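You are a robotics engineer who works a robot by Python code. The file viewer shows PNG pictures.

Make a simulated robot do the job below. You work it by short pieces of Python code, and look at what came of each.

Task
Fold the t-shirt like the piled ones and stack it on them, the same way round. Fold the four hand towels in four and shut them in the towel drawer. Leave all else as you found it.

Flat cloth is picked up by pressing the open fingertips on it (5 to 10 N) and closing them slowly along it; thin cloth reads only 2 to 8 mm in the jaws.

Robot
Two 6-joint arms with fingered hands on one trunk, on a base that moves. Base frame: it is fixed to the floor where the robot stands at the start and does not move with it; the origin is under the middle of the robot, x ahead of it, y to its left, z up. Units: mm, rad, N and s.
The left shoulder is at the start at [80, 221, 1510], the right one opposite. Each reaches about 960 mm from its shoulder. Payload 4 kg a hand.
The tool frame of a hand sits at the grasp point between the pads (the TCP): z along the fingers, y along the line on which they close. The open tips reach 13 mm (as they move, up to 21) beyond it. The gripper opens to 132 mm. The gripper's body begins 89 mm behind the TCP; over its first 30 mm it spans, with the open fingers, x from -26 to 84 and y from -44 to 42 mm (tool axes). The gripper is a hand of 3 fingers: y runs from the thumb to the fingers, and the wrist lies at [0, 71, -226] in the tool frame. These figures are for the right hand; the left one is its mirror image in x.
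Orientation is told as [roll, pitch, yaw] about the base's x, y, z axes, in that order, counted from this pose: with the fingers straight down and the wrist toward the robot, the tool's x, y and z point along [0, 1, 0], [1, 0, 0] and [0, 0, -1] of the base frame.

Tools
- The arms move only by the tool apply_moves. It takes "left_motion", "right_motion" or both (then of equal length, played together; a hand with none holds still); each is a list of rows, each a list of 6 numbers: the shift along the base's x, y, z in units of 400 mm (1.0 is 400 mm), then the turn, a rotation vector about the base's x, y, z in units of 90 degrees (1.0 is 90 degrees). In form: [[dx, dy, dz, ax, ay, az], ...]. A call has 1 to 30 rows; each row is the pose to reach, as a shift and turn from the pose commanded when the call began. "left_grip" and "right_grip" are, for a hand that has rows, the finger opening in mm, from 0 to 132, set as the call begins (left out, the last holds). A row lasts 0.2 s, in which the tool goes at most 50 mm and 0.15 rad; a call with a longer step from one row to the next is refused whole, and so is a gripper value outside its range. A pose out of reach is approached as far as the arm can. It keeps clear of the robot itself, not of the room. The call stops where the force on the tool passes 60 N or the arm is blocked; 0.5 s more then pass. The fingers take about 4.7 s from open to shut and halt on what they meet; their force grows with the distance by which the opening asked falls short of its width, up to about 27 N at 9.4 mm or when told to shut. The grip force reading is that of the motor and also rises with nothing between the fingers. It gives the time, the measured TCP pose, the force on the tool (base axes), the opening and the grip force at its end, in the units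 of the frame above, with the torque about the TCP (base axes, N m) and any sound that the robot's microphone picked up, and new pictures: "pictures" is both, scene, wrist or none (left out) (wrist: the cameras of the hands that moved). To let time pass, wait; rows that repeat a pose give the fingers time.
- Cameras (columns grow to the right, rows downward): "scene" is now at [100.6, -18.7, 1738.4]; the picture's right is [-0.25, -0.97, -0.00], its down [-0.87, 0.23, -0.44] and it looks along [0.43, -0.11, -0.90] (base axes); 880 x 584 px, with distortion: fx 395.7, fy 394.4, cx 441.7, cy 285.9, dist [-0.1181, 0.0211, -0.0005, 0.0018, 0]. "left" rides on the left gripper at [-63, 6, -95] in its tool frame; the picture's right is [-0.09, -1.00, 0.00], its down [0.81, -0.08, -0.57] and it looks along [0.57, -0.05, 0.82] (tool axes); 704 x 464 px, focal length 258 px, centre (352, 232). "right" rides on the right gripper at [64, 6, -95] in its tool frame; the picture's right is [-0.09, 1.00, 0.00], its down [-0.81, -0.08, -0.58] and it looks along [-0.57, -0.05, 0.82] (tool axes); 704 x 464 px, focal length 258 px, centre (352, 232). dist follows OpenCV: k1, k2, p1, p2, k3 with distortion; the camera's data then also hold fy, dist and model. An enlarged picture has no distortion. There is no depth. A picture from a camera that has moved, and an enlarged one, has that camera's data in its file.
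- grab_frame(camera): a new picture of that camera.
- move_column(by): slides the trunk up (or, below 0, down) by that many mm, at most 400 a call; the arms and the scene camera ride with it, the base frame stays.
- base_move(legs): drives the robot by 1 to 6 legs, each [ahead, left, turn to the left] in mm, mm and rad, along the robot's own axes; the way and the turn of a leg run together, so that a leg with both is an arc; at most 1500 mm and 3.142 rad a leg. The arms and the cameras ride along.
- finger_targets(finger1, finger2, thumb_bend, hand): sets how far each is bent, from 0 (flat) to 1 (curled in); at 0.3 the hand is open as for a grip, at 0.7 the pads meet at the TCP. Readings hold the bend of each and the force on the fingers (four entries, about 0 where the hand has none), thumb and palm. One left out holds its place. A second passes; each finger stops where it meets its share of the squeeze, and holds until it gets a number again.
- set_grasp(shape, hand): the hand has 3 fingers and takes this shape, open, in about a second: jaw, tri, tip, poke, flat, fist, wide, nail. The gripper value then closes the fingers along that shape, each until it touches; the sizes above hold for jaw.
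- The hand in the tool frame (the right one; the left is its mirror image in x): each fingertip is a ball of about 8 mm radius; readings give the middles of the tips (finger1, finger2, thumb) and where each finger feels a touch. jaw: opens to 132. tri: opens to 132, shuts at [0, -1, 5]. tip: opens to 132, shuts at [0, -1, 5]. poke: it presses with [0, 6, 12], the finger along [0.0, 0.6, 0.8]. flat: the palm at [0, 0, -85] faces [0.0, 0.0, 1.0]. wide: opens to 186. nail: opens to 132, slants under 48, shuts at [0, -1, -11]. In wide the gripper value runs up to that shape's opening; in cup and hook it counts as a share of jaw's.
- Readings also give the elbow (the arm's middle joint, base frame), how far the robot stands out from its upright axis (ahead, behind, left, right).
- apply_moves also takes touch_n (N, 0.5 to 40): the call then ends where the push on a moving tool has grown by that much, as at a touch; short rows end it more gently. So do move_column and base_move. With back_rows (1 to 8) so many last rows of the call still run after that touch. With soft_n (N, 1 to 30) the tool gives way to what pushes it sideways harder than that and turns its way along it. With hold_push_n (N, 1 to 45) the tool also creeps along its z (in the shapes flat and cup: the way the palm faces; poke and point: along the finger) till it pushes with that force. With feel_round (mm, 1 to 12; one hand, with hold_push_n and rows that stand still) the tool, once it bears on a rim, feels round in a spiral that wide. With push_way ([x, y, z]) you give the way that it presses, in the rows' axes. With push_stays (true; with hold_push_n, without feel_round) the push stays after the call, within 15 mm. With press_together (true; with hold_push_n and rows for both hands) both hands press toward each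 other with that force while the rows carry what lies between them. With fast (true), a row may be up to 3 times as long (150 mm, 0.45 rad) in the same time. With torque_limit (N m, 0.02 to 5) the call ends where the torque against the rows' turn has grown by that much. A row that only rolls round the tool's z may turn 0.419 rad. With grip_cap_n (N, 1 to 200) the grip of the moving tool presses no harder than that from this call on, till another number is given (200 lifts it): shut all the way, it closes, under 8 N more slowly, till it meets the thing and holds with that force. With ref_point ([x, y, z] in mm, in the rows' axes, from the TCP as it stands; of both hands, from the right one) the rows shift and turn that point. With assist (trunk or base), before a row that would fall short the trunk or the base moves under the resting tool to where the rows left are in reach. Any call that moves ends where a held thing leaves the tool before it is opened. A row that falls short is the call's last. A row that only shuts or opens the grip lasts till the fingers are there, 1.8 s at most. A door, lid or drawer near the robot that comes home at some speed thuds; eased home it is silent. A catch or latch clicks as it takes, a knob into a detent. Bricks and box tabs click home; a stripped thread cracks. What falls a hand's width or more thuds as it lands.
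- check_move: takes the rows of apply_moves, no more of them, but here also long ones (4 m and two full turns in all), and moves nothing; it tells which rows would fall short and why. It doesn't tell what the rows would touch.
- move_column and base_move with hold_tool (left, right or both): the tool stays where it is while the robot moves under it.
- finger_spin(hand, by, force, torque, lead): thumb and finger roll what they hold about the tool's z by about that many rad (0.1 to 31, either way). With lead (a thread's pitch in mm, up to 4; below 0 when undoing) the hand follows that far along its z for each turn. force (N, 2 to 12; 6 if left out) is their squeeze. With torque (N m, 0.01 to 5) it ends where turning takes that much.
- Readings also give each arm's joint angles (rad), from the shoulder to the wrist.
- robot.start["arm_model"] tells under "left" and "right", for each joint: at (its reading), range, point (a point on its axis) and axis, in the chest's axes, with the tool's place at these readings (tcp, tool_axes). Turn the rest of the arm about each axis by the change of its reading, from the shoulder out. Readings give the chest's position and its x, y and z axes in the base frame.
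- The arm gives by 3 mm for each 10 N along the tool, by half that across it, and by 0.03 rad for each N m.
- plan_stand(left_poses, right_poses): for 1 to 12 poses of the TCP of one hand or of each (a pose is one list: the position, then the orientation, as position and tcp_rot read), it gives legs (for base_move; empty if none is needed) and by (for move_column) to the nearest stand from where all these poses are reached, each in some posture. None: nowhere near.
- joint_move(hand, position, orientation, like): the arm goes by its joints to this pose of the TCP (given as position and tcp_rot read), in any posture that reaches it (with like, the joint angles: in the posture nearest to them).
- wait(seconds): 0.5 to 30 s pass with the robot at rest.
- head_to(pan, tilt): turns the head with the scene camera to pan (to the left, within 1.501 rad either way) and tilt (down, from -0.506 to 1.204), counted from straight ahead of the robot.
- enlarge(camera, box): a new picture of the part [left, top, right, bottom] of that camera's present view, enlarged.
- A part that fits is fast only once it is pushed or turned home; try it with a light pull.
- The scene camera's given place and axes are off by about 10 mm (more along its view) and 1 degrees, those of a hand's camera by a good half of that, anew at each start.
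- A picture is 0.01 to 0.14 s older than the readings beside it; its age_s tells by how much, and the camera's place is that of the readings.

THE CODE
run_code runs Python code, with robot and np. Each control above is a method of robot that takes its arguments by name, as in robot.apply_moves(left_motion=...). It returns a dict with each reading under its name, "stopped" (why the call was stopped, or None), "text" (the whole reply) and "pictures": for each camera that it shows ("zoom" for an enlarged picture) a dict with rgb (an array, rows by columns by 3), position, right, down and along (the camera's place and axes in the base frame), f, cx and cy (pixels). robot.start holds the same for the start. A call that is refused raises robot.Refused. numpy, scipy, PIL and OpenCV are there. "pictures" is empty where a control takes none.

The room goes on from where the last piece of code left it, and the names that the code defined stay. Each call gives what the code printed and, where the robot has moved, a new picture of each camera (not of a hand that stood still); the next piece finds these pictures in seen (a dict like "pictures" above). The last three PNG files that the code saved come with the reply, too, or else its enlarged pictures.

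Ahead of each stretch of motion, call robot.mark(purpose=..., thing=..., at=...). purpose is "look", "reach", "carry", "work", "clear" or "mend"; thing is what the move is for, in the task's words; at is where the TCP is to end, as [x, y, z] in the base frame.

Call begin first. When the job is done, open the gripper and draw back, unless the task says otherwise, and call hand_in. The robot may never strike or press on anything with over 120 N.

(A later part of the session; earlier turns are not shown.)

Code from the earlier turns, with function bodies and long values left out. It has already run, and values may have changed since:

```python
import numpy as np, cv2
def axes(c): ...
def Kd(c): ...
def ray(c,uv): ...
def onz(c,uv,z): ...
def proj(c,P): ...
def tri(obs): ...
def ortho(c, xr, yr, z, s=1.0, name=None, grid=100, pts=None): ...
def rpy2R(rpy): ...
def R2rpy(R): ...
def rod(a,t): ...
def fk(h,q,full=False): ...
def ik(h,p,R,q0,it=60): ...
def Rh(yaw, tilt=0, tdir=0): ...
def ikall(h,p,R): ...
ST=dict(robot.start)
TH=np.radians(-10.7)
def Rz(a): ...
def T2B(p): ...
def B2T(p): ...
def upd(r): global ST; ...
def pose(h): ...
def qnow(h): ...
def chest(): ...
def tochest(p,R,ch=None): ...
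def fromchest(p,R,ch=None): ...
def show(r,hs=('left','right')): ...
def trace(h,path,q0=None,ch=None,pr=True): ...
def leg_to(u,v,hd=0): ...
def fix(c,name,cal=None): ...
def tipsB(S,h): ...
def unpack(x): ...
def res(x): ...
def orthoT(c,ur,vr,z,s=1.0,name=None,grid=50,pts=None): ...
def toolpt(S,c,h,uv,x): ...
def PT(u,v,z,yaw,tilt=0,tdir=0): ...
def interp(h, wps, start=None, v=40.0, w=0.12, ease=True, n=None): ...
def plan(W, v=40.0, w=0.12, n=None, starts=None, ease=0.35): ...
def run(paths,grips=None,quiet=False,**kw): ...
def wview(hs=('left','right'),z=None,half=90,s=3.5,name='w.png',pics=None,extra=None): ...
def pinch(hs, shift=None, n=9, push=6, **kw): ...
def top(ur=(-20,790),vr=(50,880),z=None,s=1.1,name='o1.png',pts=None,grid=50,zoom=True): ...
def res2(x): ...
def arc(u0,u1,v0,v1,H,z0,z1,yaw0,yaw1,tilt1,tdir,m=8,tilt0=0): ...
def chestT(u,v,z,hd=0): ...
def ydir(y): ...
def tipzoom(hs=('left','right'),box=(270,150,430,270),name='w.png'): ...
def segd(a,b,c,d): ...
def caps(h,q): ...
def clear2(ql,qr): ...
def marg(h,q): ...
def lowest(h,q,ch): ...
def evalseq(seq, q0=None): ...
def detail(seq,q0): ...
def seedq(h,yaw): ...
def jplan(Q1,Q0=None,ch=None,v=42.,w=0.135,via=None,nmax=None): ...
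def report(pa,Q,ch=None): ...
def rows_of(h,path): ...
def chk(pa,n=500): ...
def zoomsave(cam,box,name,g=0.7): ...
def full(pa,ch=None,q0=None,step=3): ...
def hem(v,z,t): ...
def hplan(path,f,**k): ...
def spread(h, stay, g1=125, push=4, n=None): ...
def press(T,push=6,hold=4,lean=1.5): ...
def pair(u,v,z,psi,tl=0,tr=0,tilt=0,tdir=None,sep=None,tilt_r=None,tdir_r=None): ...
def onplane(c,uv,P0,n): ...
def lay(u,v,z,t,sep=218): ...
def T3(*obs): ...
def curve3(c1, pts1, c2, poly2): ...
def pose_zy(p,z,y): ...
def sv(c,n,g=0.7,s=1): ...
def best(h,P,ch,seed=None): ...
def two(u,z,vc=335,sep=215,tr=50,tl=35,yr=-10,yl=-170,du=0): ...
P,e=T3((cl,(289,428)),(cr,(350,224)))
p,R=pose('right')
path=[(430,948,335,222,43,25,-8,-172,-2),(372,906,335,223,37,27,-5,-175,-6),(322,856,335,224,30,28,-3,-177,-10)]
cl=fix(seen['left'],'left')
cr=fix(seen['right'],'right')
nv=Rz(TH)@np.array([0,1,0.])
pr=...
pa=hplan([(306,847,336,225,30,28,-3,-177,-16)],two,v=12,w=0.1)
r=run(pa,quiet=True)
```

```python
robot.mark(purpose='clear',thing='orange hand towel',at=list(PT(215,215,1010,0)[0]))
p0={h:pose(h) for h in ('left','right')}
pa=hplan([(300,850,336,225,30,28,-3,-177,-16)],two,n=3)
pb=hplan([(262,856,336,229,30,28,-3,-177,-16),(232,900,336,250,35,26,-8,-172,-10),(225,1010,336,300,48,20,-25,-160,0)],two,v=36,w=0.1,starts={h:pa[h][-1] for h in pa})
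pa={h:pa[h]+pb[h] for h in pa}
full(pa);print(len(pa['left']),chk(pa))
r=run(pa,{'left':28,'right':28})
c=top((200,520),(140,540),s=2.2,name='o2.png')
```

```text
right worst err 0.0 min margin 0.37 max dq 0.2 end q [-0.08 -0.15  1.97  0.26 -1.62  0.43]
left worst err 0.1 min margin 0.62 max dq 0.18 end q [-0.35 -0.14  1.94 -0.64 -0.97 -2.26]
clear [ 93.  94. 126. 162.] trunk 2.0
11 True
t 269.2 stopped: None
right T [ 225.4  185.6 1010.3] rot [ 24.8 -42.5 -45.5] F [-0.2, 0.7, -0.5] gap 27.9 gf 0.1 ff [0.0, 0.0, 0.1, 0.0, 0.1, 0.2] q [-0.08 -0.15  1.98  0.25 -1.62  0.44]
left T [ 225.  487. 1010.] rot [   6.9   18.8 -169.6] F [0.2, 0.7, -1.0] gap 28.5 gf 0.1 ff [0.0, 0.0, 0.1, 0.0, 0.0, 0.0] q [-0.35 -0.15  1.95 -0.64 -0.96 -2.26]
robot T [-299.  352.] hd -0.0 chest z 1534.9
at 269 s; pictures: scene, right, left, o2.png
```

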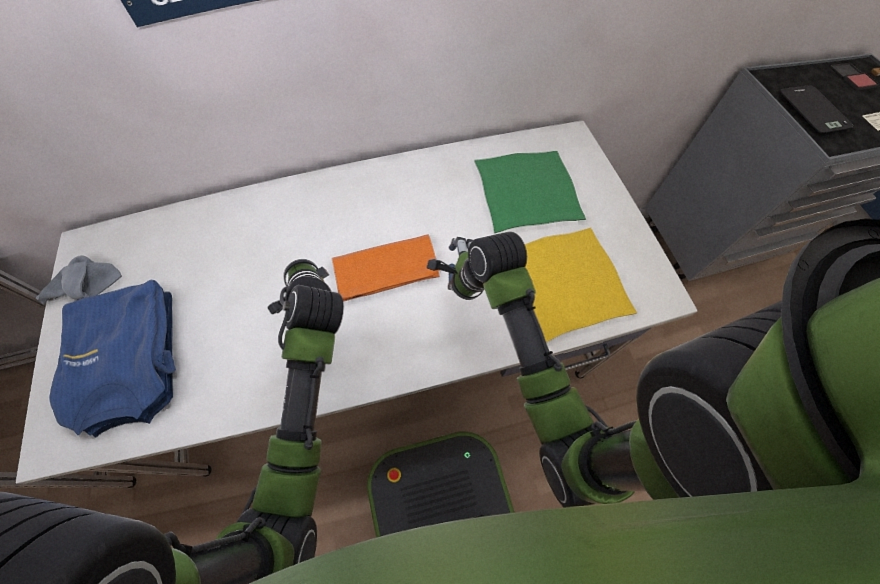

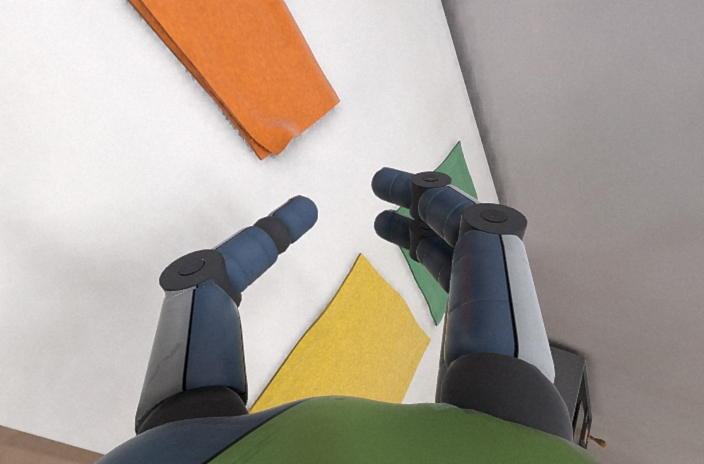

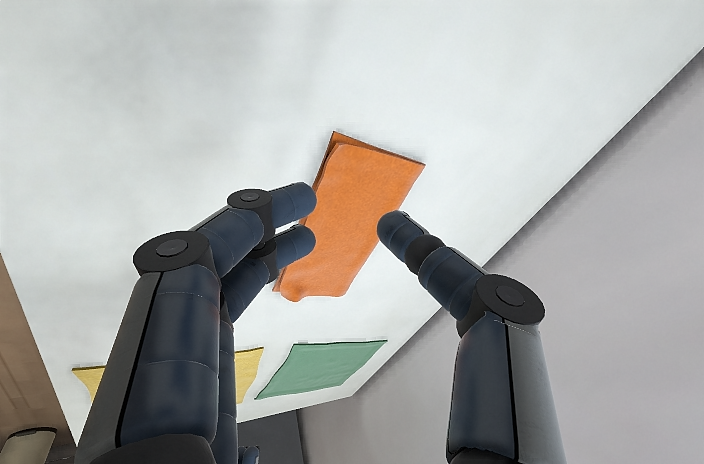

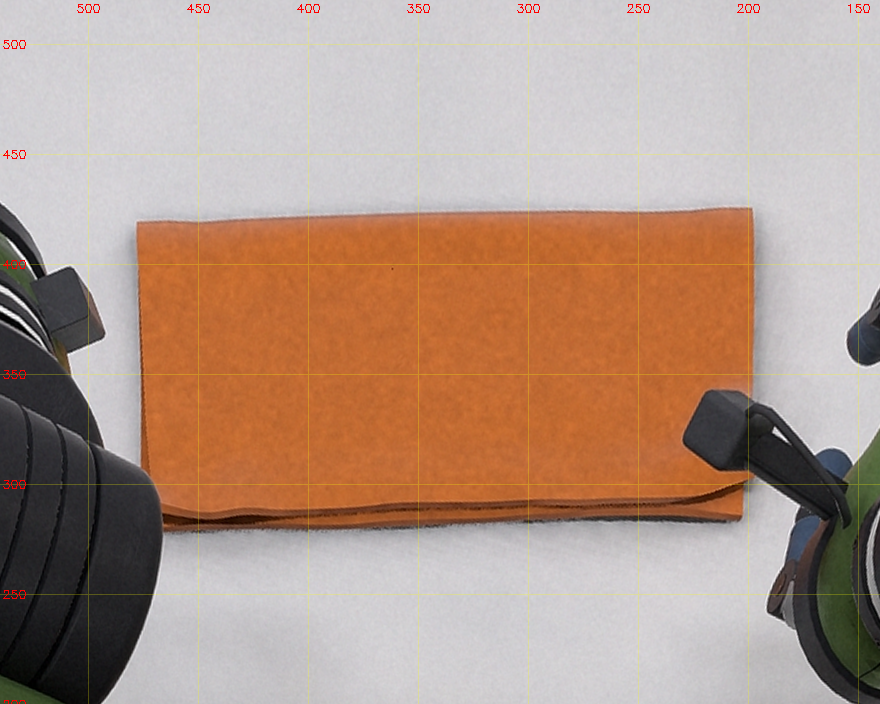

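```python
zg0=zoomsave('scene',(25,235,135,315),'a.png')
print(ST['how far the robot stands out'] if 'how far the robot stands out' in ST else [k for k in ST])
```

```text
['stopped', 'text', 'time_s', 'left_position', 'left_tcp_rot', 'left_ft_force', 'left_ft_torque', 'left_finger_gap', 'left_grasp_force', 'left_shape', 'left_bend', 'left_finger forces', 'left_fingertips', 'left_joint angles', 'left_elbow', 'right_position', 'right_tcp_rot', 'right_ft_force', 'right_ft_torque', 'right_finger_gap', 'right_grasp_force', 'right_shape', 'right_bend', 'right_finger forces', 'right_fingertips', 'right_joint angles', 'right_elbow', 'trunk travel left (down, up)', 'robot x, y, heading', 'stands out', 'chest position', 'chest axes', 'head pan, tilt', 'pictures', 'arm_model', "left joints allow a turn about the tool's z of", "right joints allow a turn about the tool's z of", 'left_mean force', 'right_mean force', 'left_touch']
at 269 s; pictures: a.png
```

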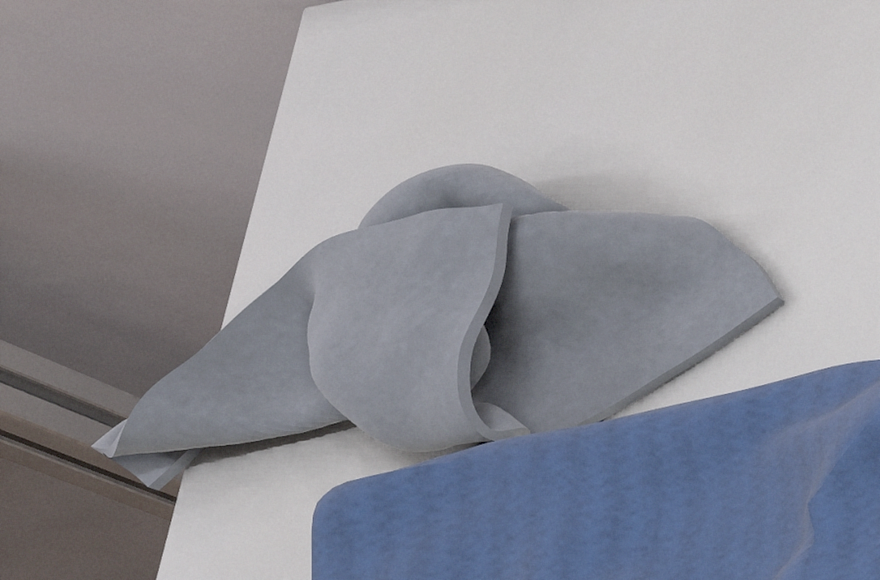

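```python
print(ST['stands out'],ST['trunk travel left (down, up)'])
for (u,v,cz,hd) in [(-150,900,1450,0),(-100,950,1450,0),(-100,950,1400,0),(-120,900,1450,15),(-120,950,1480,12),(-80,950,1535,0)]:
    ch=chestT(u,v,cz,hd); ch=(ch[0]+ (chest()[0]-chestT(-299,352,1534.9)[0])*[1,1,0],ch[1])
    print((u,v,cz,hd))
    for yaw,tl,td in [(-90,45,90),(-100,40,80),(-110,40,60),(90,45,90),(80,45,70)]:
        print('   ',yaw,tl,td,best('right',PT(545,1190,870,yaw,tl,td),ch))
print(chest()[0]-chestT(-299,352,1534.9)[0])
```

```text
[570.0, 290.0, 310.0, 300.0] [-788.0, 52.0]
(-150, 900, 1450, 0)
    -90 45 90 []
    -100 40 80 []
    -110 40 60 []
    90 45 90 []
    80 45 70 []
(-100, 950, 1450, 0)
    -90 45 90 []
    -100 40 80 []
    -110 40 60 [([-0.53, 0.69, 0.42, 1.89, -0.66, 0.93], np.float64(0.07)), ([-0.53, 0.68, 0.42, -1.25, 0.66, -2.21], np.float64(0.07))]
    90 45 90 []
    80 45 70 []
(-100, 950, 1400, 0)
    -90 45 90 []
    -100 40 80 [([-0.46, 0.8, 0.37, 1.66, -0.92, 1.2], np.float64(0.02)), ([-0.46, 0.8, 0.37, -1.48, 0.92, -1.94], np.float64(0.02))]
    -110 40 60 [([-0.53, 0.55, 0.83, 1.53, -0.62, 1.38], np.float64(0.42)), ([-0.53, 0.55, 0.83, -1.61, 0.62, -1.76], np.float64(0.42))]
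    90 45 90 []
    80 45 70 [([-0.61, 0.82, 0.58, -0.04, -1.26, -0.73], np.float64(0.23))]
(-120, 900, 1450, 15)
    -90 45 90 []
    -100 40 80 []
    -110 40 60 [([-0.34, 0.56, 0.65, 1.81, -0.57, 1.07], np.float64(0.3)), ([-0.34, 0.56, 0.65, -1.34, 0.57, -2.07], np.float64(0.3))]
    90 45 90 []
    80 45 70 [([-0.41, 0.9, 0.27, -0.05, -1.03, -0.66], np.float64(-0.08))]
(-120, 950, 1480, 12)
    -90 45 90 []
    -100 40 80 []
    -110 40 60 [([-0.31, 0.58, 0.51, -1.24, 0.67, -2.23], np.float64(0.16)), ([-0.31, 0.58, 0.51, 1.9, -0.67, 0.91], np.float64(0.16))]
    90 45 90 []
    80 45 70 []
(-80, 950, 1535, 0)
    -90 45 90 []
    -100 40 80 []
    -110 40 60 []
    90 45 90 []
    80 45 70 []
[-0.153  0.506  0.   ]
at 269 s; pictures: none, as the robot has not moved
```

```python
for (u,v,cz) in [(-130,880,1450),(-110,900,1535),(-110,900,1480),(-90,900,1500)]:
    ch=chestT(u,v,cz,0);print((u,v,cz))
    for yaw,tl,td in [(90,45,90),(80,45,75),(-90,45,90)]:
        print('   ',yaw,tl,td,best('left',PT(545,1190,870,yaw,tl,td),ch))
print([round(lowest(h,qnow(h),chest())) for h in ('left','right')])
```

```text
(-130, 880, 1450)
    90 45 90 [([-0.04, 0.71, 0.65, -0.09, -1.36, 1.63], np.float64(0.3))]
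    80 45 75 [([-0.03, 0.54, 0.93, -0.08, -1.4, 1.41], np.float64(0.58))]
    -90 45 90 []
(-110, 900, 1535)
    90 45 90 []
    80 45 75 [([-0.07, 0.61, 0.55, -0.09, -1.09, 1.48], np.float64(0.2))]
    -90 45 90 []
(-110, 900, 1480)
    90 45 90 [([-0.07, 0.66, 0.64, -0.09, -1.31, 1.67], np.float64(0.29))]
    80 45 75 [([-0.07, 0.5, 0.92, -0.08, -1.35, 1.45], np.float64(0.57))]
    -90 45 90 []
(-90, 900, 1500)
    90 45 90 [([-0.07, 0.59, 0.69, -0.09, -1.3, 1.67], np.float64(0.34))]
    80 45 75 [([-0.07, 0.44, 0.95, -0.08, -1.32, 1.46], np.float64(0.6))]
    -90 45 90 []
[1092, 1092]
at 269 s; pictures: none, as the robot has not moved
```

```python
robot.mark(purpose='reach',thing='grey hand towel',at=list(T2B([424,1035,1010])))
r=upd(robot.base_move(legs=[leg_to(-100,900,0)]));show(r)
cS=r['pictures']['scene'];uv=proj(fix(cS,'scene'),T2B([[540,1215,850]]))[0];print(uv)
zg1=zoomsave('scene',(int(uv[0]-70),int(uv[1]-50),int(uv[0]+70),int(uv[1]+50)),'a.png')
```

```text
t 272.7 stopped: None
left T [ 432.  1028.4 1010.6] rot [   6.9   18.9 -170. ] F [0.5, 0.8, -0.4] gap 28.5 gf 0.0 ff [0.0, 0.0, 0.0, 0.0, 0.0, 0.0] q [-0.35 -0.15  1.95 -0.64 -0.96 -2.26]
right T [ 430.3  726.8 1010.4] rot [ 25.  -42.6 -46. ] F [-0.5, 0.7, 0.3] gap 27.9 gf 0.1 ff [0.0, 0.1, 0.0, 0.0, 0.1, 0.1] q [-0.08 -0.15  1.98  0.25 -1.62  0.44]
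robot T [-97. 900.] hd -0.5 chest z 1534.9
[260.421 297.405]
at 273 s; pictures: scene, right, left, a.png
```

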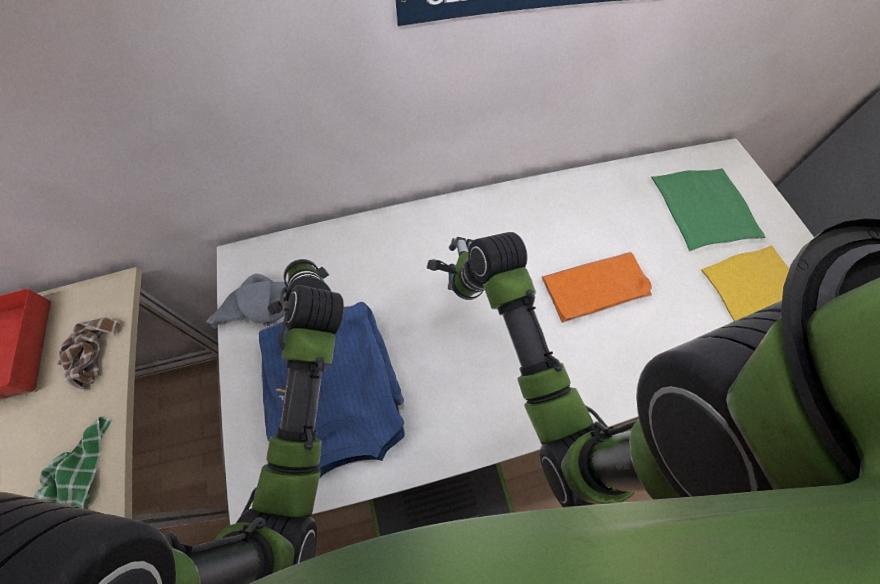

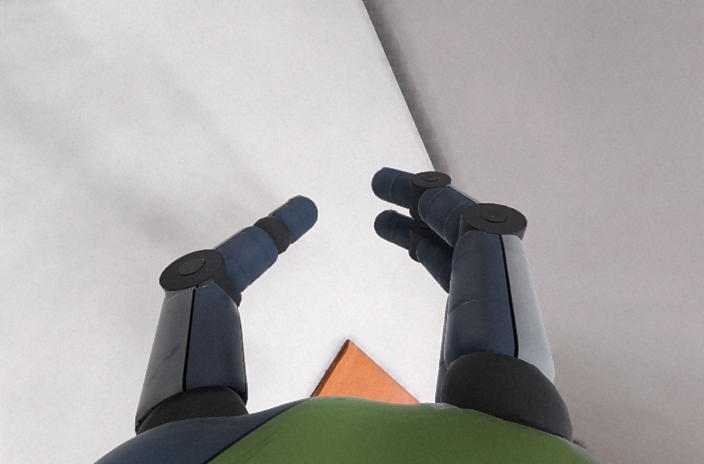

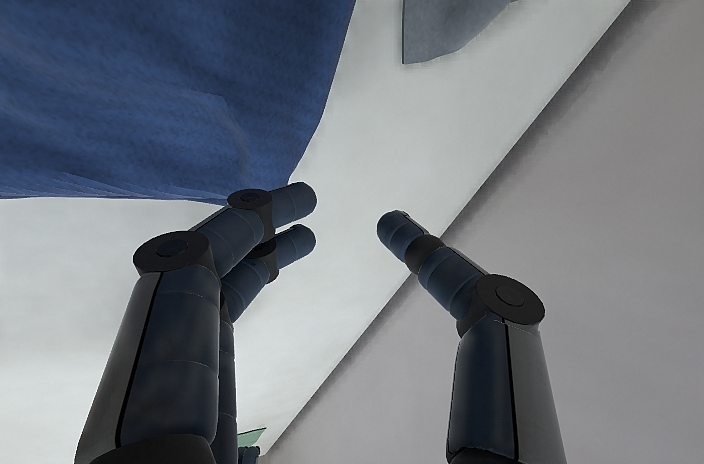

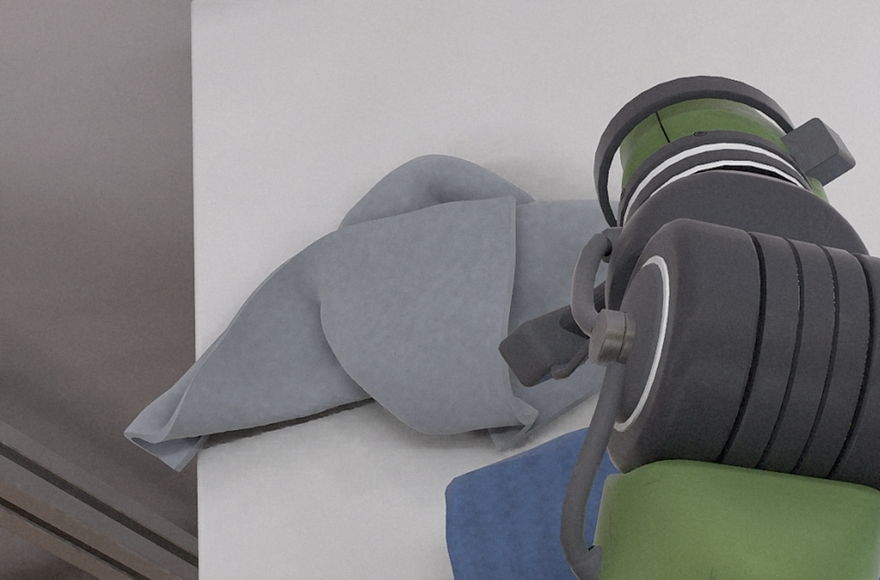

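```python
print('F',T3((zg0,(503,204)),(zg1,(513,197))))
print(curve3(zg1,[(513,197),(514,230),(513,265),(511,295),(508,330),(510,370),(514,393),(537,414)],zg0,[(503,204),(500,240),(493,275),(475,315),(462,350),(459,385),(466,412),(482,428),(500,432),(527,431)]))
print('G',T3((zg0,(91,446)),(zg1,(124,434))),T3((zg0,(152,489)),(zg1,(179,471))))
print(curve3(zg1,[(513,197),(450,201),(400,213),(345,228)],zg0,[(503,204),(440,210),(390,221),(340,236),(315,250)]))
print('junction',T3((zg0,(513,215)),(zg1,(517,203))))
cl=fix(seen['left'],'left');print('E',T3((zg0,(781,300)),(cl,(403,63))))
```

```text
F (array([ 564.6, 1176.9,  878.8]), array([0.4, 0.5]))
[[ 564.4 1177.   878.6    0.3]
 [ 549.6 1179.2  874.5    0.3]
 [ 533.7 1182.   871.6    0.2]
 [ 517.8 1183.3  873.3    0.3]
 [ 500.4 1185.8  873.7    0.1]
 [ 481.9 1187.2  871.4    0.3]
 [ 472.9 1188.3  865.9    0.1]
 [ 473.8 1188.5  838.4    0. ]]
G (array([ 516.5, 1371.9,  834. ]), array([1.6, 1.7])) (array([ 496.4, 1353.8,  822.8]), array([0.3, 0.1]))
[[ 562.8 1176.   881.4    0. ]
 [ 574.6 1207.6  871.3    0. ]
 [ 574.  1229.9  871.9    0. ]
 [ 577.5 1257.7  864.5    0. ]]
junction (array([ 563.7, 1177.6,  872.7]), array([1.7, 1.5]))
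E (array([ 531.2, 1104.5,  817.5]), array([2.4, 1.1]))
at 273 s; pictures: none, as the robot has not moved
```

```python
ch=chest()
Pg=PT(537,1180,985,83,40,83)
q1=best('left',Pg,ch,np.array([-0.07,0.5,0.92,-0.08,-1.35,1.45]));print(q1)
ch2=(ch[0]-[0,0,60],ch[1]);print(best('left',PT(537,1184,873,83,40,83),ch2,q1[0]))
pa,Q=jplan({'left':q1[0]},w=0.2);report(pa,Q);print(len(pa['left']))
```

```text
(array([-0.043,  0.449,  1.199,  0.001, -1.649,  1.501]), np.float64(0.0011154394960867786), np.float64(0.3577165330221337))
(array([-0.036,  0.468,  1.016,  0.001, -1.486,  1.493]), np.float64(0.059608933407554986), np.float64(0.5211217147484604))
0 [[433.0, 1023.0, 1010.0]] [171.   1.] 1092
3 [[463.0, 992.0, 1002.0]] [169.   1.] 1089
6 [[508.0, 980.0, 1009.0]] [171.   1.] 1086
9 [[555.0, 996.0, 1017.0]] [178.   1.] 1077
12 [[591.0, 1037.0, 1019.0]] [193.   1.] 1072
15 [[606.0, 1091.0, 1011.0]] [214.   1.] 1071
18 [[593.0, 1141.0, 997.0]] [237.   1.] 1072
21 [[556.0, 1174.0, 986.0]] [256.   1.] 1078
23 [[537.0, 1180.0, 985.0]] [260.   1.] 1081
24
at 273 s; pictures: none, as the robot has not moved
```

```python
robot.mark(purpose='reach',thing='grey hand towel, top corner',at=list(T2B([537,1184,873])))
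r=run(pa,{'left':34},fast=True,quiet=True)
r=upd(robot.move_column(by=-60));show(r)
zl=zoomsave('left',(180,80,520,320),'b.png')
uv=proj(fix(robot.grab_frame(camera='scene')['pictures']['scene'],'scene'),T2B([[540,1195,870]]))[0]
zs=zoomsave('scene',(int(uv[0]-60),int(uv[1]-50),int(uv[0]+60),int(uv[1]+35)),'a.png')
```

```text
t 279.5 stopped: None
left T [ 538.3 1181.7  925. ] rot [  0.1 -40.   72.3] F [-1.9, 0.8, 0.9] gap 33.5 gf 0.0 ff [0.1, 0.1, 0.0, 0.1, 0.0, 0.0] q [-0.04  0.44  1.22 -0.   -1.66  1.5 ]
right T [431.4 728.3 951.2] rot [ 24.9 -42.6 -46. ] F [-0.5, 0.7, 0.1] gap 27.9 gf 0.0 ff [0.1, 0.0, 0.1, 0.0, 0.0, 0.0] q [-0.08 -0.15  1.99  0.26 -1.62  0.44]
robot T [-97. 900.] hd -0.5 chest z 1474.9
at 279 s; pictures: scene, right, left, b.png, a.png
```

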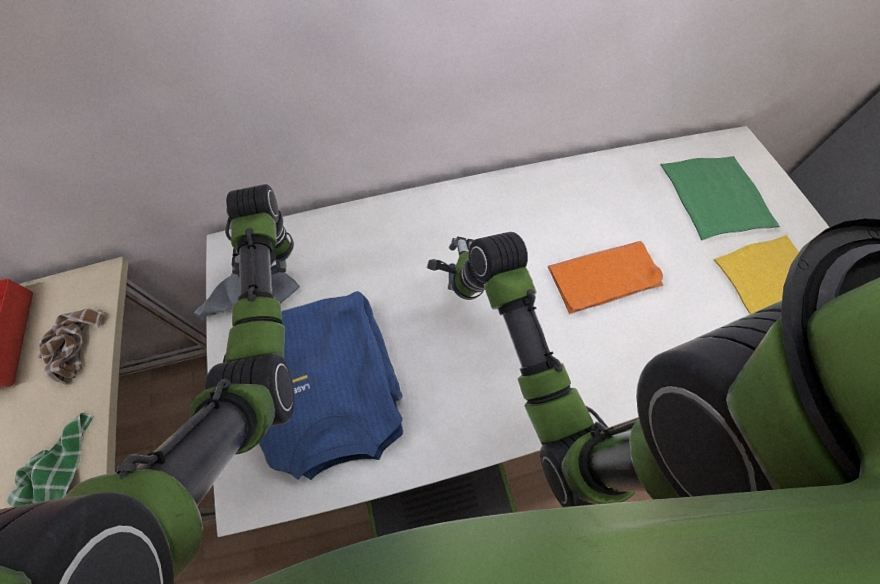

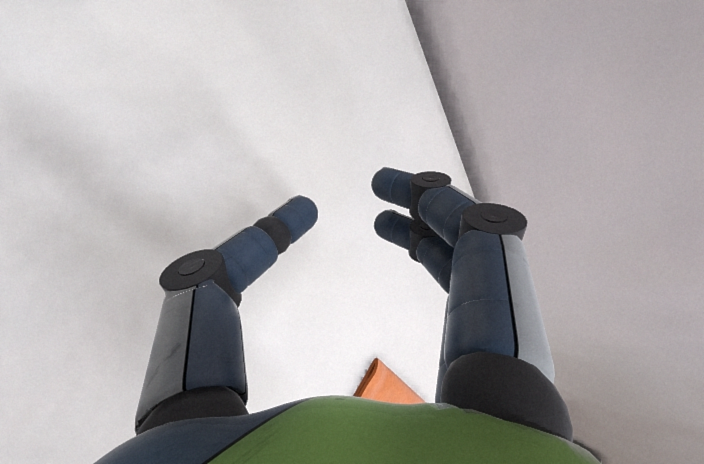

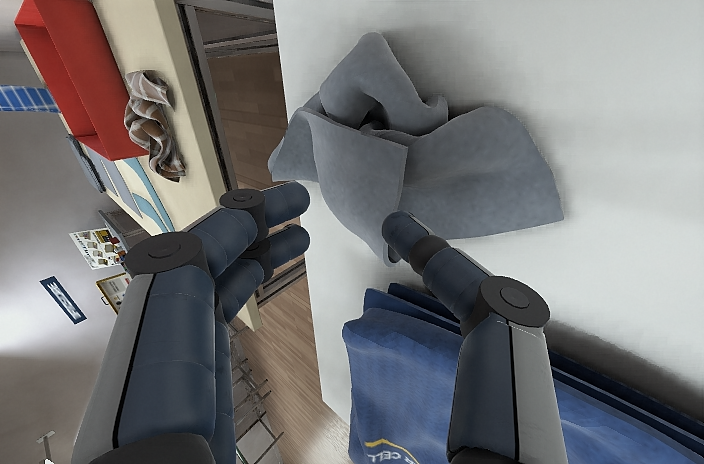

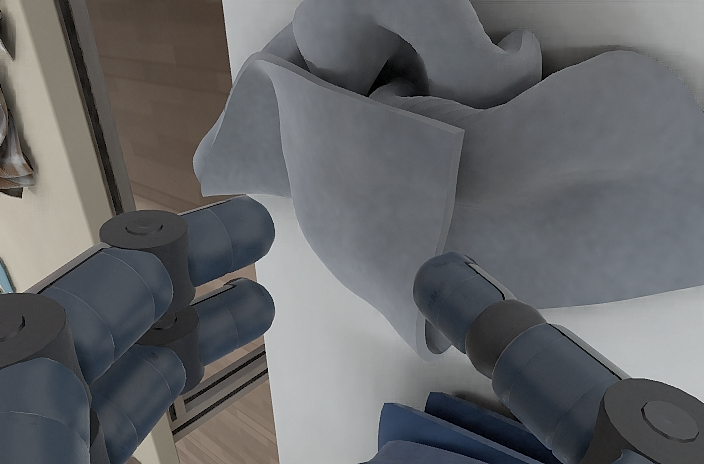

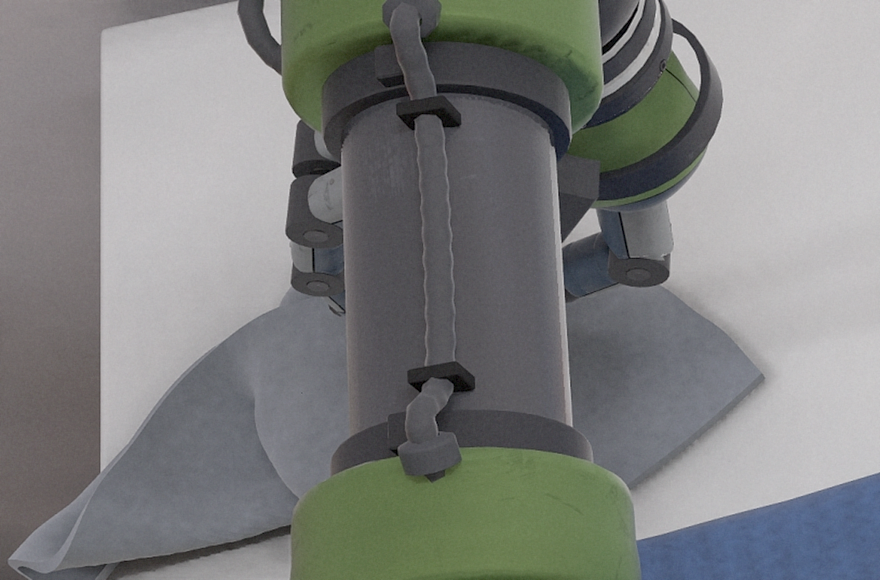

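```python
print('F',T3((zl,(461,131)),(zg1,(513,197))),T3((zl,(461,131)),(zg0,(503,204))))
print(curve3(zl,[(461,131),(456,175),(450,210),(443,245)],zg0,[(503,204),(500,240),(493,275),(475,315),(462,350),(459,385),(466,412)]))
cl=fix(seen['left'],'left')
print('E',T3((cl,(563,218)),(zg0,(781,300))),T3((cl,(563,218)),(zs,(765,376))))
print(B2T(tipsB(ST,'left')).round(1))
```

```text
F (array([ 566.4, 1180.2,  877.6]), array([10.3,  6.5])) (array([ 567.2, 1181.8,  876.3]), array([7.5, 6. ]))
[[ 562.8 1191.4  862.     0.1]
 [ 548.9 1192.   861.1    0.1]
 [ 536.8 1192.9  861.2    0. ]
 [ 524.6 1193.3  863.2    0.1]]
E (array([ 527.7, 1105.1,  819. ]), array([4.7, 5.6])) (array([ 527.4, 1104.1,  819.4]), array([6.2, 7.8]))
[[ 553.2 1202.2  937.4]
 [ 528.2 1205.3  936.6]
 [ 535.4 1164.3  905.1]]
at 279 s; pictures: none, as the robot has not moved
```

```python
pa=plan({'left':[PT(538,1181,890,83,40,83),PT(538,1186,871,83,40,83)]},v=14,w=0.1)
r=run(pa,touch_n=4)
zl=zoomsave('left',(230,110,470,290),'b.png')
```

```text
t 282.1 stopped: None
left T [ 537.3 1185.8  870.8] rot [  0.1 -40.1  72.3] F [-2.0, 0.9, 0.8] gap 33.5 gf 0.1 ff [0.0, 0.0, 0.0, 0.0, 0.0, 0.1] q [-0.04  0.46  1.04 -0.   -1.49  1.5 ]
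robot T [-97. 900.] hd -0.5 chest z 1475.0
at 282 s; pictures: scene, left, b.png
```

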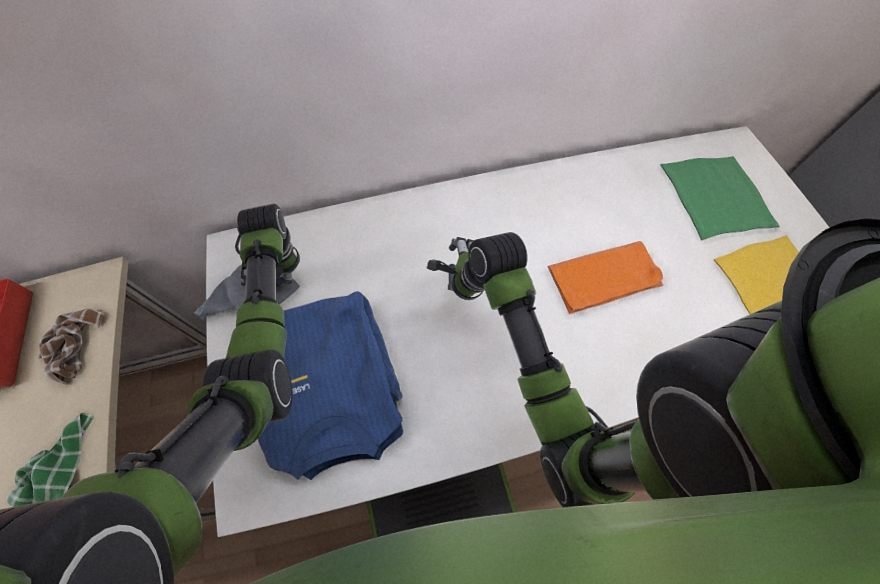

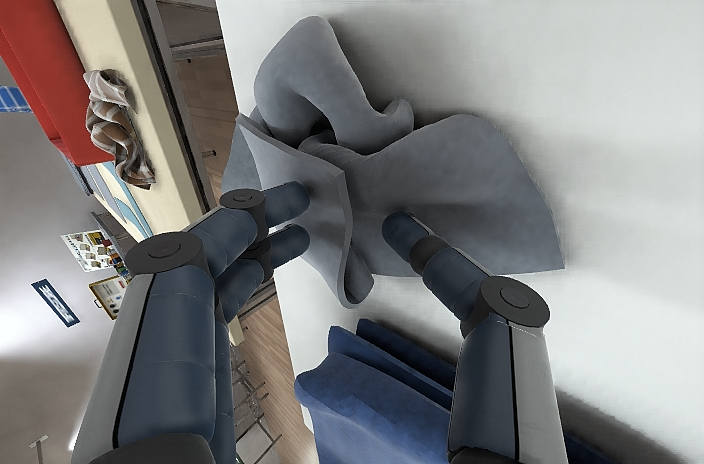

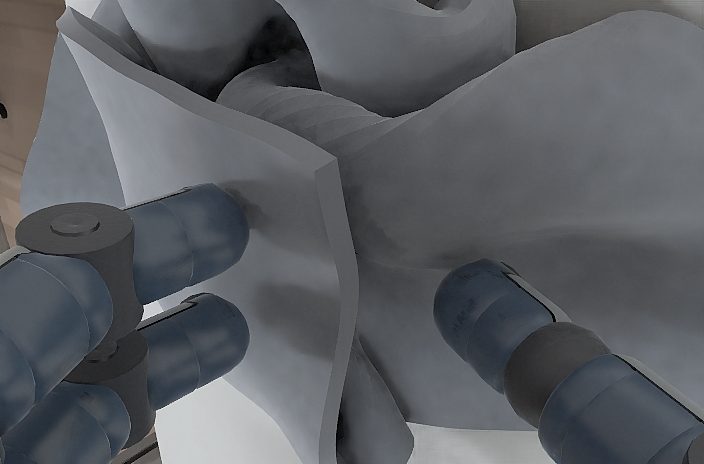

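```python
p,R=pose('left')
pa=plan({'left':[(p+R[:,1]*14+R[:,2]*3,R)]},n=6);pa['left']+=[pa['left'][-1]]*3
r=run(pa,{'left':0})
zl=zoomsave('left',(230,110,470,290),'b.png')
```

```text
t 284.4 stopped: None
left T [ 539.2 1198.3  876.6] rot [  0.1 -40.   72.3] F [-2.2, 0.5, 1.2] gap 0.0 gf 27.1 ff [0.0, 0.0, 0.0, 0.0, 0.1, 0.1] q [-0.01  0.46  1.05 -0.   -1.51  1.47]
robot T [-97. 900.] hd -0.5 chest z 1475.0
at 284 s; pictures: scene, left, b.png
```

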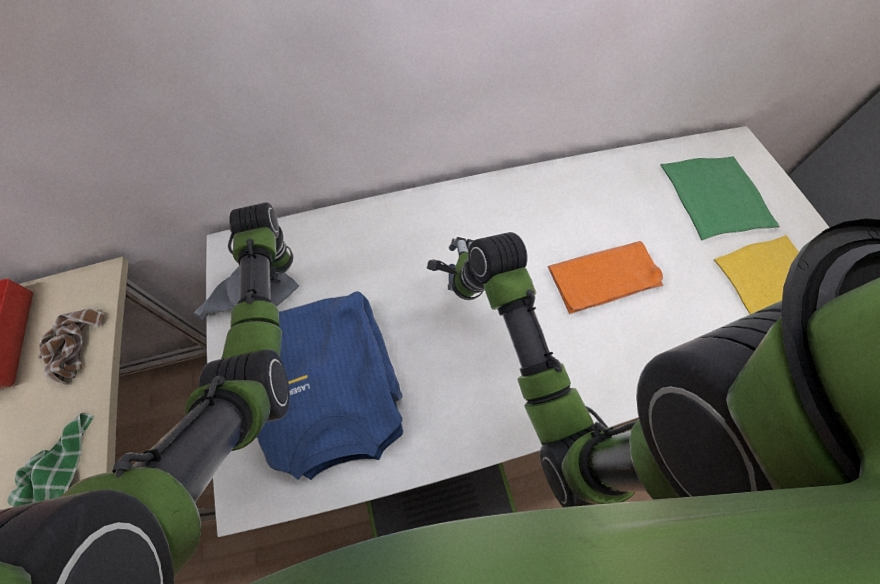

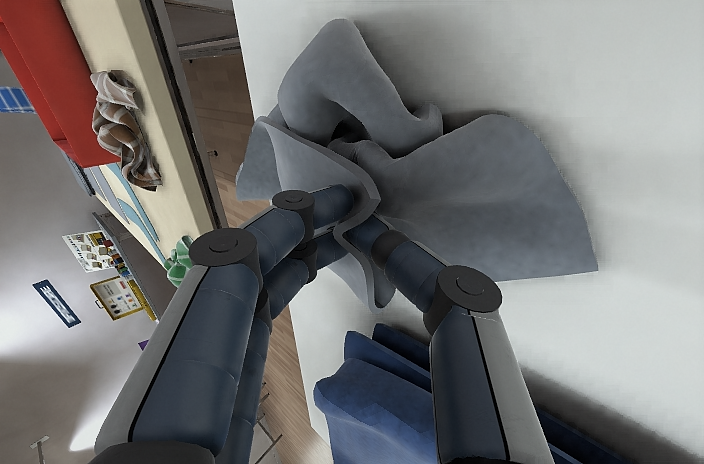

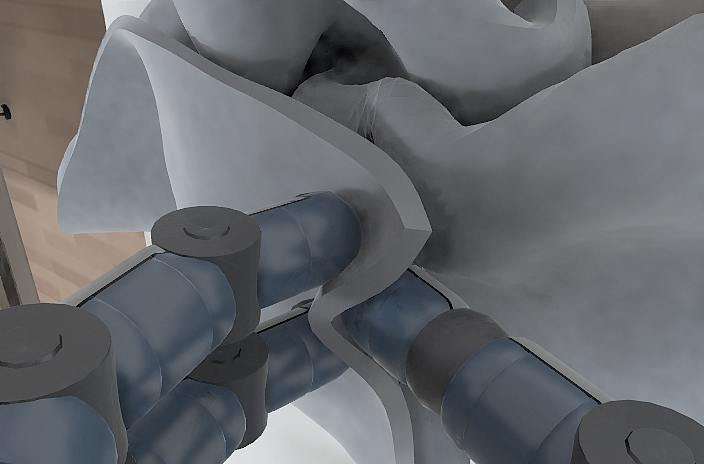

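```python
for W in [[PT(545,1200,980,85,38,75),PT(550,1170,1120,88,35,50),PT(530,1080,1225,92,38,25)],
          [PT(545,1200,980,85,38,75),PT(550,1170,1120,90,38,45),PT(520,1060,1225,100,42,20)]]:
    pa=plan({'left':W},v=38,w=0.1);full(pa);print(len(pa['left']),chk(pa))
```

```text
left worst err 0.0 min margin 0.06 max dq 0.12 end q [-0.07  0.44  2.13  0.42 -1.93  1.74]
13 True
left worst err 0.0 min margin 0.17 max dq 0.14 end q [-0.11  0.34  2.23  0.39 -1.75  1.83]
13 True
at 284 s; pictures: scene
```

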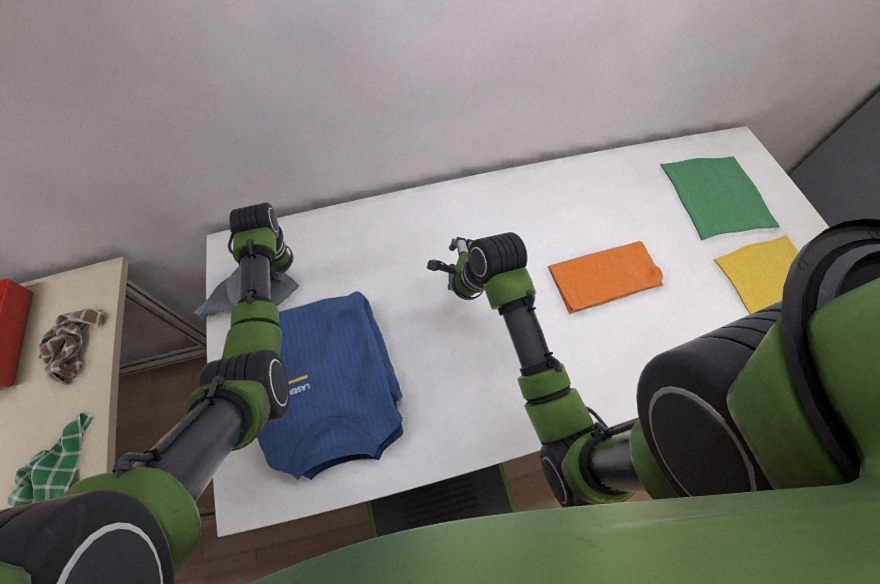

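```python
W=[PT(548,1200,980,85,38,75),PT(556,1170,1120,92,40,42),PT(550,1050,1215,105,42,15)]
pa=plan({'left':W},v=34,w=0.1);full(pa);print(len(pa['left']),chk(pa))
robot.mark(purpose='carry',thing='grey hand towel',at=list(pa['left'][-1][0]))
r=run(pa,quiet=True)
r=upd(robot.move_column(by=60));show(r)
zl=zoomsave('left',(230,110,470,290),'b.png')
uv=proj(fix(robot.grab_frame(camera='scene')['pictures']['scene'],'scene'),T2B([[550,1050,1080]]))[0]
zs=zoomsave('scene',(int(uv[0]-100),int(uv[1]-70),int(uv[0]+100),int(uv[1]+70)),'a.png')
```

```text
left worst err 0.0 min margin 0.22 max dq 0.12 end q [-0.09  0.34  2.14  0.43 -1.59  1.88]
15 True
t 289.3 stopped: None
left T [ 550.  1049.9 1274.7] rot [-42.2  -0.1  94.3] F [0.1, 1.3, -1.1] gap 0.0 gf 27.2 ff [0.0, 0.0, 0.1, 0.0, 0.0, 0.0] q [-0.09  0.34  2.15  0.43 -1.59  1.87]
right T [ 431.   728.6 1009.3] rot [ 24.8 -42.5 -45.9] F [-0.8, 0.6, 0.0] gap 27.9 gf 0.1 ff [0.0, 0.0, 0.1, 0.0, 0.0, 0.0] q [-0.08 -0.15  1.98  0.25 -1.61  0.44]
robot T [-97. 900.] hd -0.5 chest z 1534.8
at 290 s; pictures: scene, right, left, b.png, a.png
```

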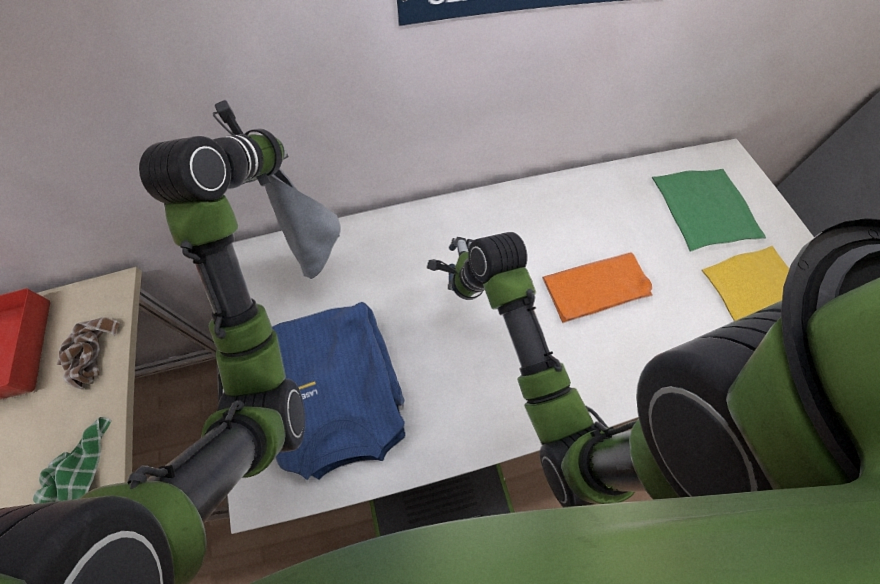

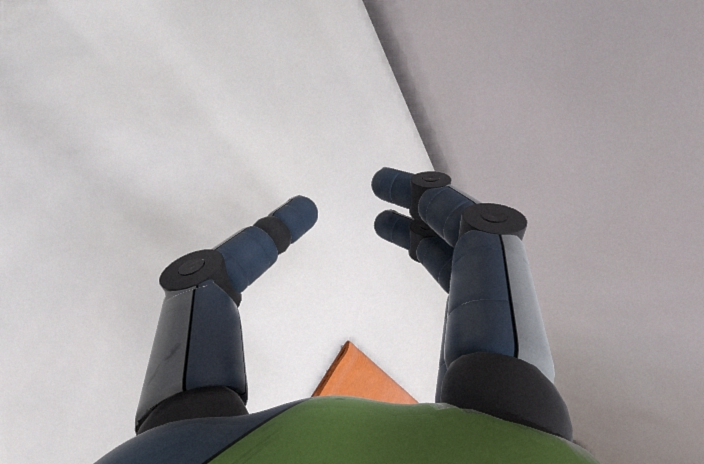

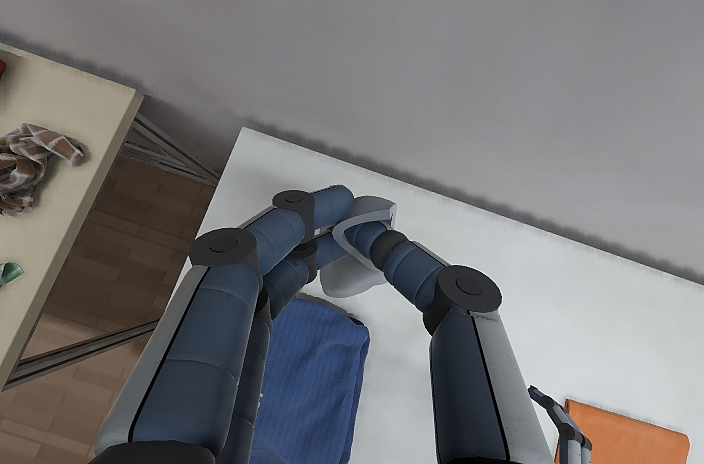

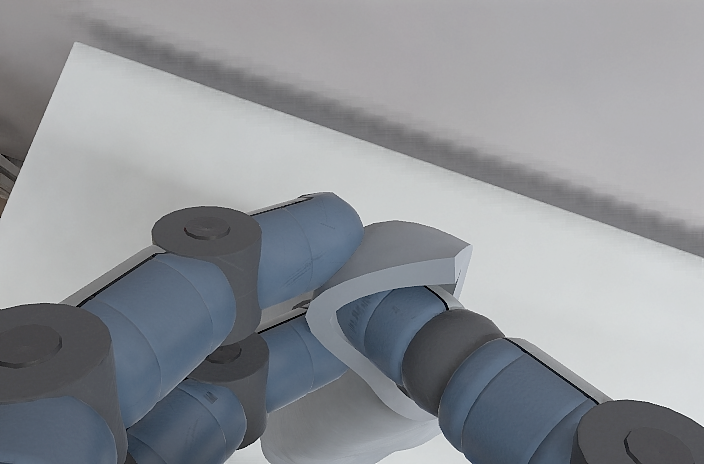

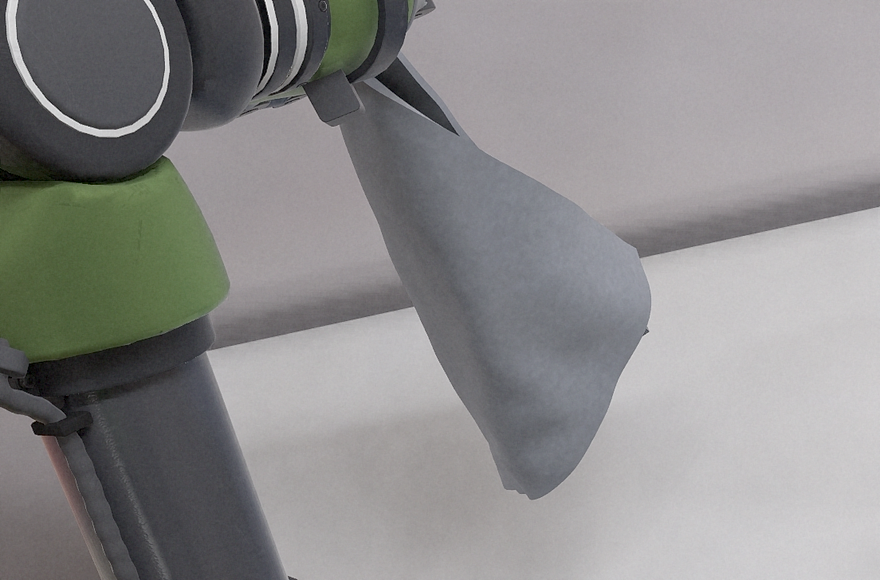

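```python
ch=chest()
for tl in (48,55,60):
    print(tl,best('left',PT(500,880,1275,25,tl,0),ch,np.array([-0.3,0.3,2.1,0.2,-1.7,0.5])))
zR=[0.45,0.85,-0.28];yR=[-0.88,0.47,0]
print(best('right',pose_zy([420,730,1040],zR,yR),ch))
print(best('right',pose_zy([470,860,1040],zR,yR),ch))
```

```text
48 (array([-0.485,  0.486,  2.035,  0.194, -2.007,  0.952]), np.float64(63.46053006379929), np.float64(0.0))
55 (array([-0.513,  0.412,  2.086,  0.103, -2.007,  0.891]), np.float64(26.341831537256898), np.float64(0.0))
60 (array([-0.532,  0.359,  2.119,  0.045, -2.001,  0.857]), np.float64(0.0008485022966581075), np.float64(0.006243656331057057))
[([0.36, -0.22, 1.74, -1.83, 0.75, -0.03], np.float64(0.55))]
[([-0.08, -0.14, 1.66, 1.04, -0.33, -2.83], np.float64(0.13)), ([-0.08, -0.14, 1.66, -2.1, 0.33, 0.31], np.float64(0.13))]
at 290 s; pictures: none, as the robot has not moved
```

```python
ql=best('left',PT(520,830,1225,10,62,-10),ch,np.array([-0.5,0.3,2.1,0.0,-1.9,0.7]));print(ql)
zR=[0.40,0.88,-0.26];yR=[-0.91,0.41,0]
print(best('right',pose_zy([440,660,1030],zR,yR),ch))
for qs in best('right',pose_zy([440,660,1030],zR,yR),ch):
    Q1={'left':ql[0],'right':best('right',pose_zy([440,660,1030],zR,yR),ch,np.array(qs[0]))[0]}
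    pa,Q=jplan(Q1,w=0.14);report(pa,Q);print(len(pa['left']))
```

```text
(array([-0.558,  0.333,  1.957,  0.054, -1.825,  0.644]), np.float64(0.035444907235375134), np.float64(0.1816652277825357))
[([0.55, -0.05, 1.53, -1.75, 0.98, -0.15], np.float64(0.78)), ([0.55, -0.05, 1.53, 1.39, -0.98, 2.99], np.float64(0.01))]
0 [[548.0, 1048.0, 1275.0], [439.0, 717.0, 1014.0]] [291.   2.] 1089
3 [[552.0, 1029.0, 1270.0], [493.0, 636.0, 1046.0]] [298.   3.] 1080
6 [[555.0, 1006.0, 1265.0], [526.0, 570.0, 1100.0]] [299.   5.] 1079
9 [[556.0, 980.0, 1260.0], [540.0, 539.0, 1155.0]] [302.   8.] 1079
12 [[554.0, 952.0, 1255.0], [544.0, 545.0, 1192.0]] [307.  11.] 1074
15 [[550.0, 921.0, 1249.0], [540.0, 577.0, 1194.0]] [274.  15.] 1069
18 [[542.0, 889.0, 1242.0], [524.0, 617.0, 1157.0]] [225.  20.] 1064
21 [[531.0, 855.0, 1233.0], [486.0, 649.0, 1089.0]] [201.  24.] 1046
24 [[520.0, 830.0, 1225.0], [440.0, 660.0, 1030.0]] [211.  28.] 1023
24 [[520.0, 830.0, 1225.0], [440.0, 660.0, 1030.0]] [211.  28.] 1023
25
0 [[548.0, 1048.0, 1275.0], [430.0, 725.0, 1009.0]] [288.   2.] 1090
3 [[552.0, 1031.0, 1271.0], [431.0, 701.0, 992.0]] [287.   3.] 1080
6 [[554.0, 1010.0, 1266.0], [424.0, 682.0, 972.0]] [295.   5.] 1070
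9 [[556.0, 988.0, 1262.0], [414.0, 673.0, 955.0]] [290.   7.] 1062
12 [[555.0, 964.0, 1257.0], [404.0, 672.0, 944.0]] [286.  10.] 1055
15 [[553.0, 939.0, 1253.0], [399.0, 678.0, 941.0]] [279.  13.] 1048
18 [[548.0, 913.0, 1247.0], [399.0, 685.0, 948.0]] [273.  16.] 1042
21 [[542.0, 886.0, 1241.0], [407.0, 689.0, 967.0]] [264.  20.] 1036
24 [[532.0, 859.0, 1234.0], [421.0, 683.0, 994.0]] [237.  24.] 1030
27 [[522.0, 834.0, 1226.0], [438.0, 664.0, 1025.0]] [214.  28.] 1023
28 [[520.0, 830.0, 1225.0], [440.0, 660.0, 1030.0]] [211.  28.] 1023
29
at 290 s; pictures: none, as the robot has not moved
```

```python
pa,Q=jplan({'left':ql[0]},w=0.12,v=32);print(len(pa['left']),chk(pa))
robot.mark(purpose='carry',thing='grey hand towel: turn its free corner toward the right hand',at=list(pa['left'][-1][0]))
r=run(pa)
uv=proj(fix(robot.grab_frame(camera='scene')['pictures']['scene'],'scene'),T2B([[530,830,1030]]))[0]
zs=zoomsave('scene',(int(uv[0]-100),int(uv[1]-75),int(uv[0]+100),int(uv[1]+65)),'a.png')
cR=robot.grab_frame(camera='right')['pictures']['right'];sv(cR,'b.png')
```

```text
16 True
t 295.4 stopped: None
left T [ 519.6  829.1 1225.4] rot [-32.6 -55.9  16.9] F [1.5, 1.6, -2.1] gap 0.0 gf 26.3 ff [0.1, 0.0, 0.1, 0.1, 0.0, 0.1] q [-0.56  0.33  1.97  0.06 -1.84  0.65]
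robot T [-97. 900.] hd -0.5 chest z 1534.7
at 296 s; pictures: scene, left, a.png, b.png
```

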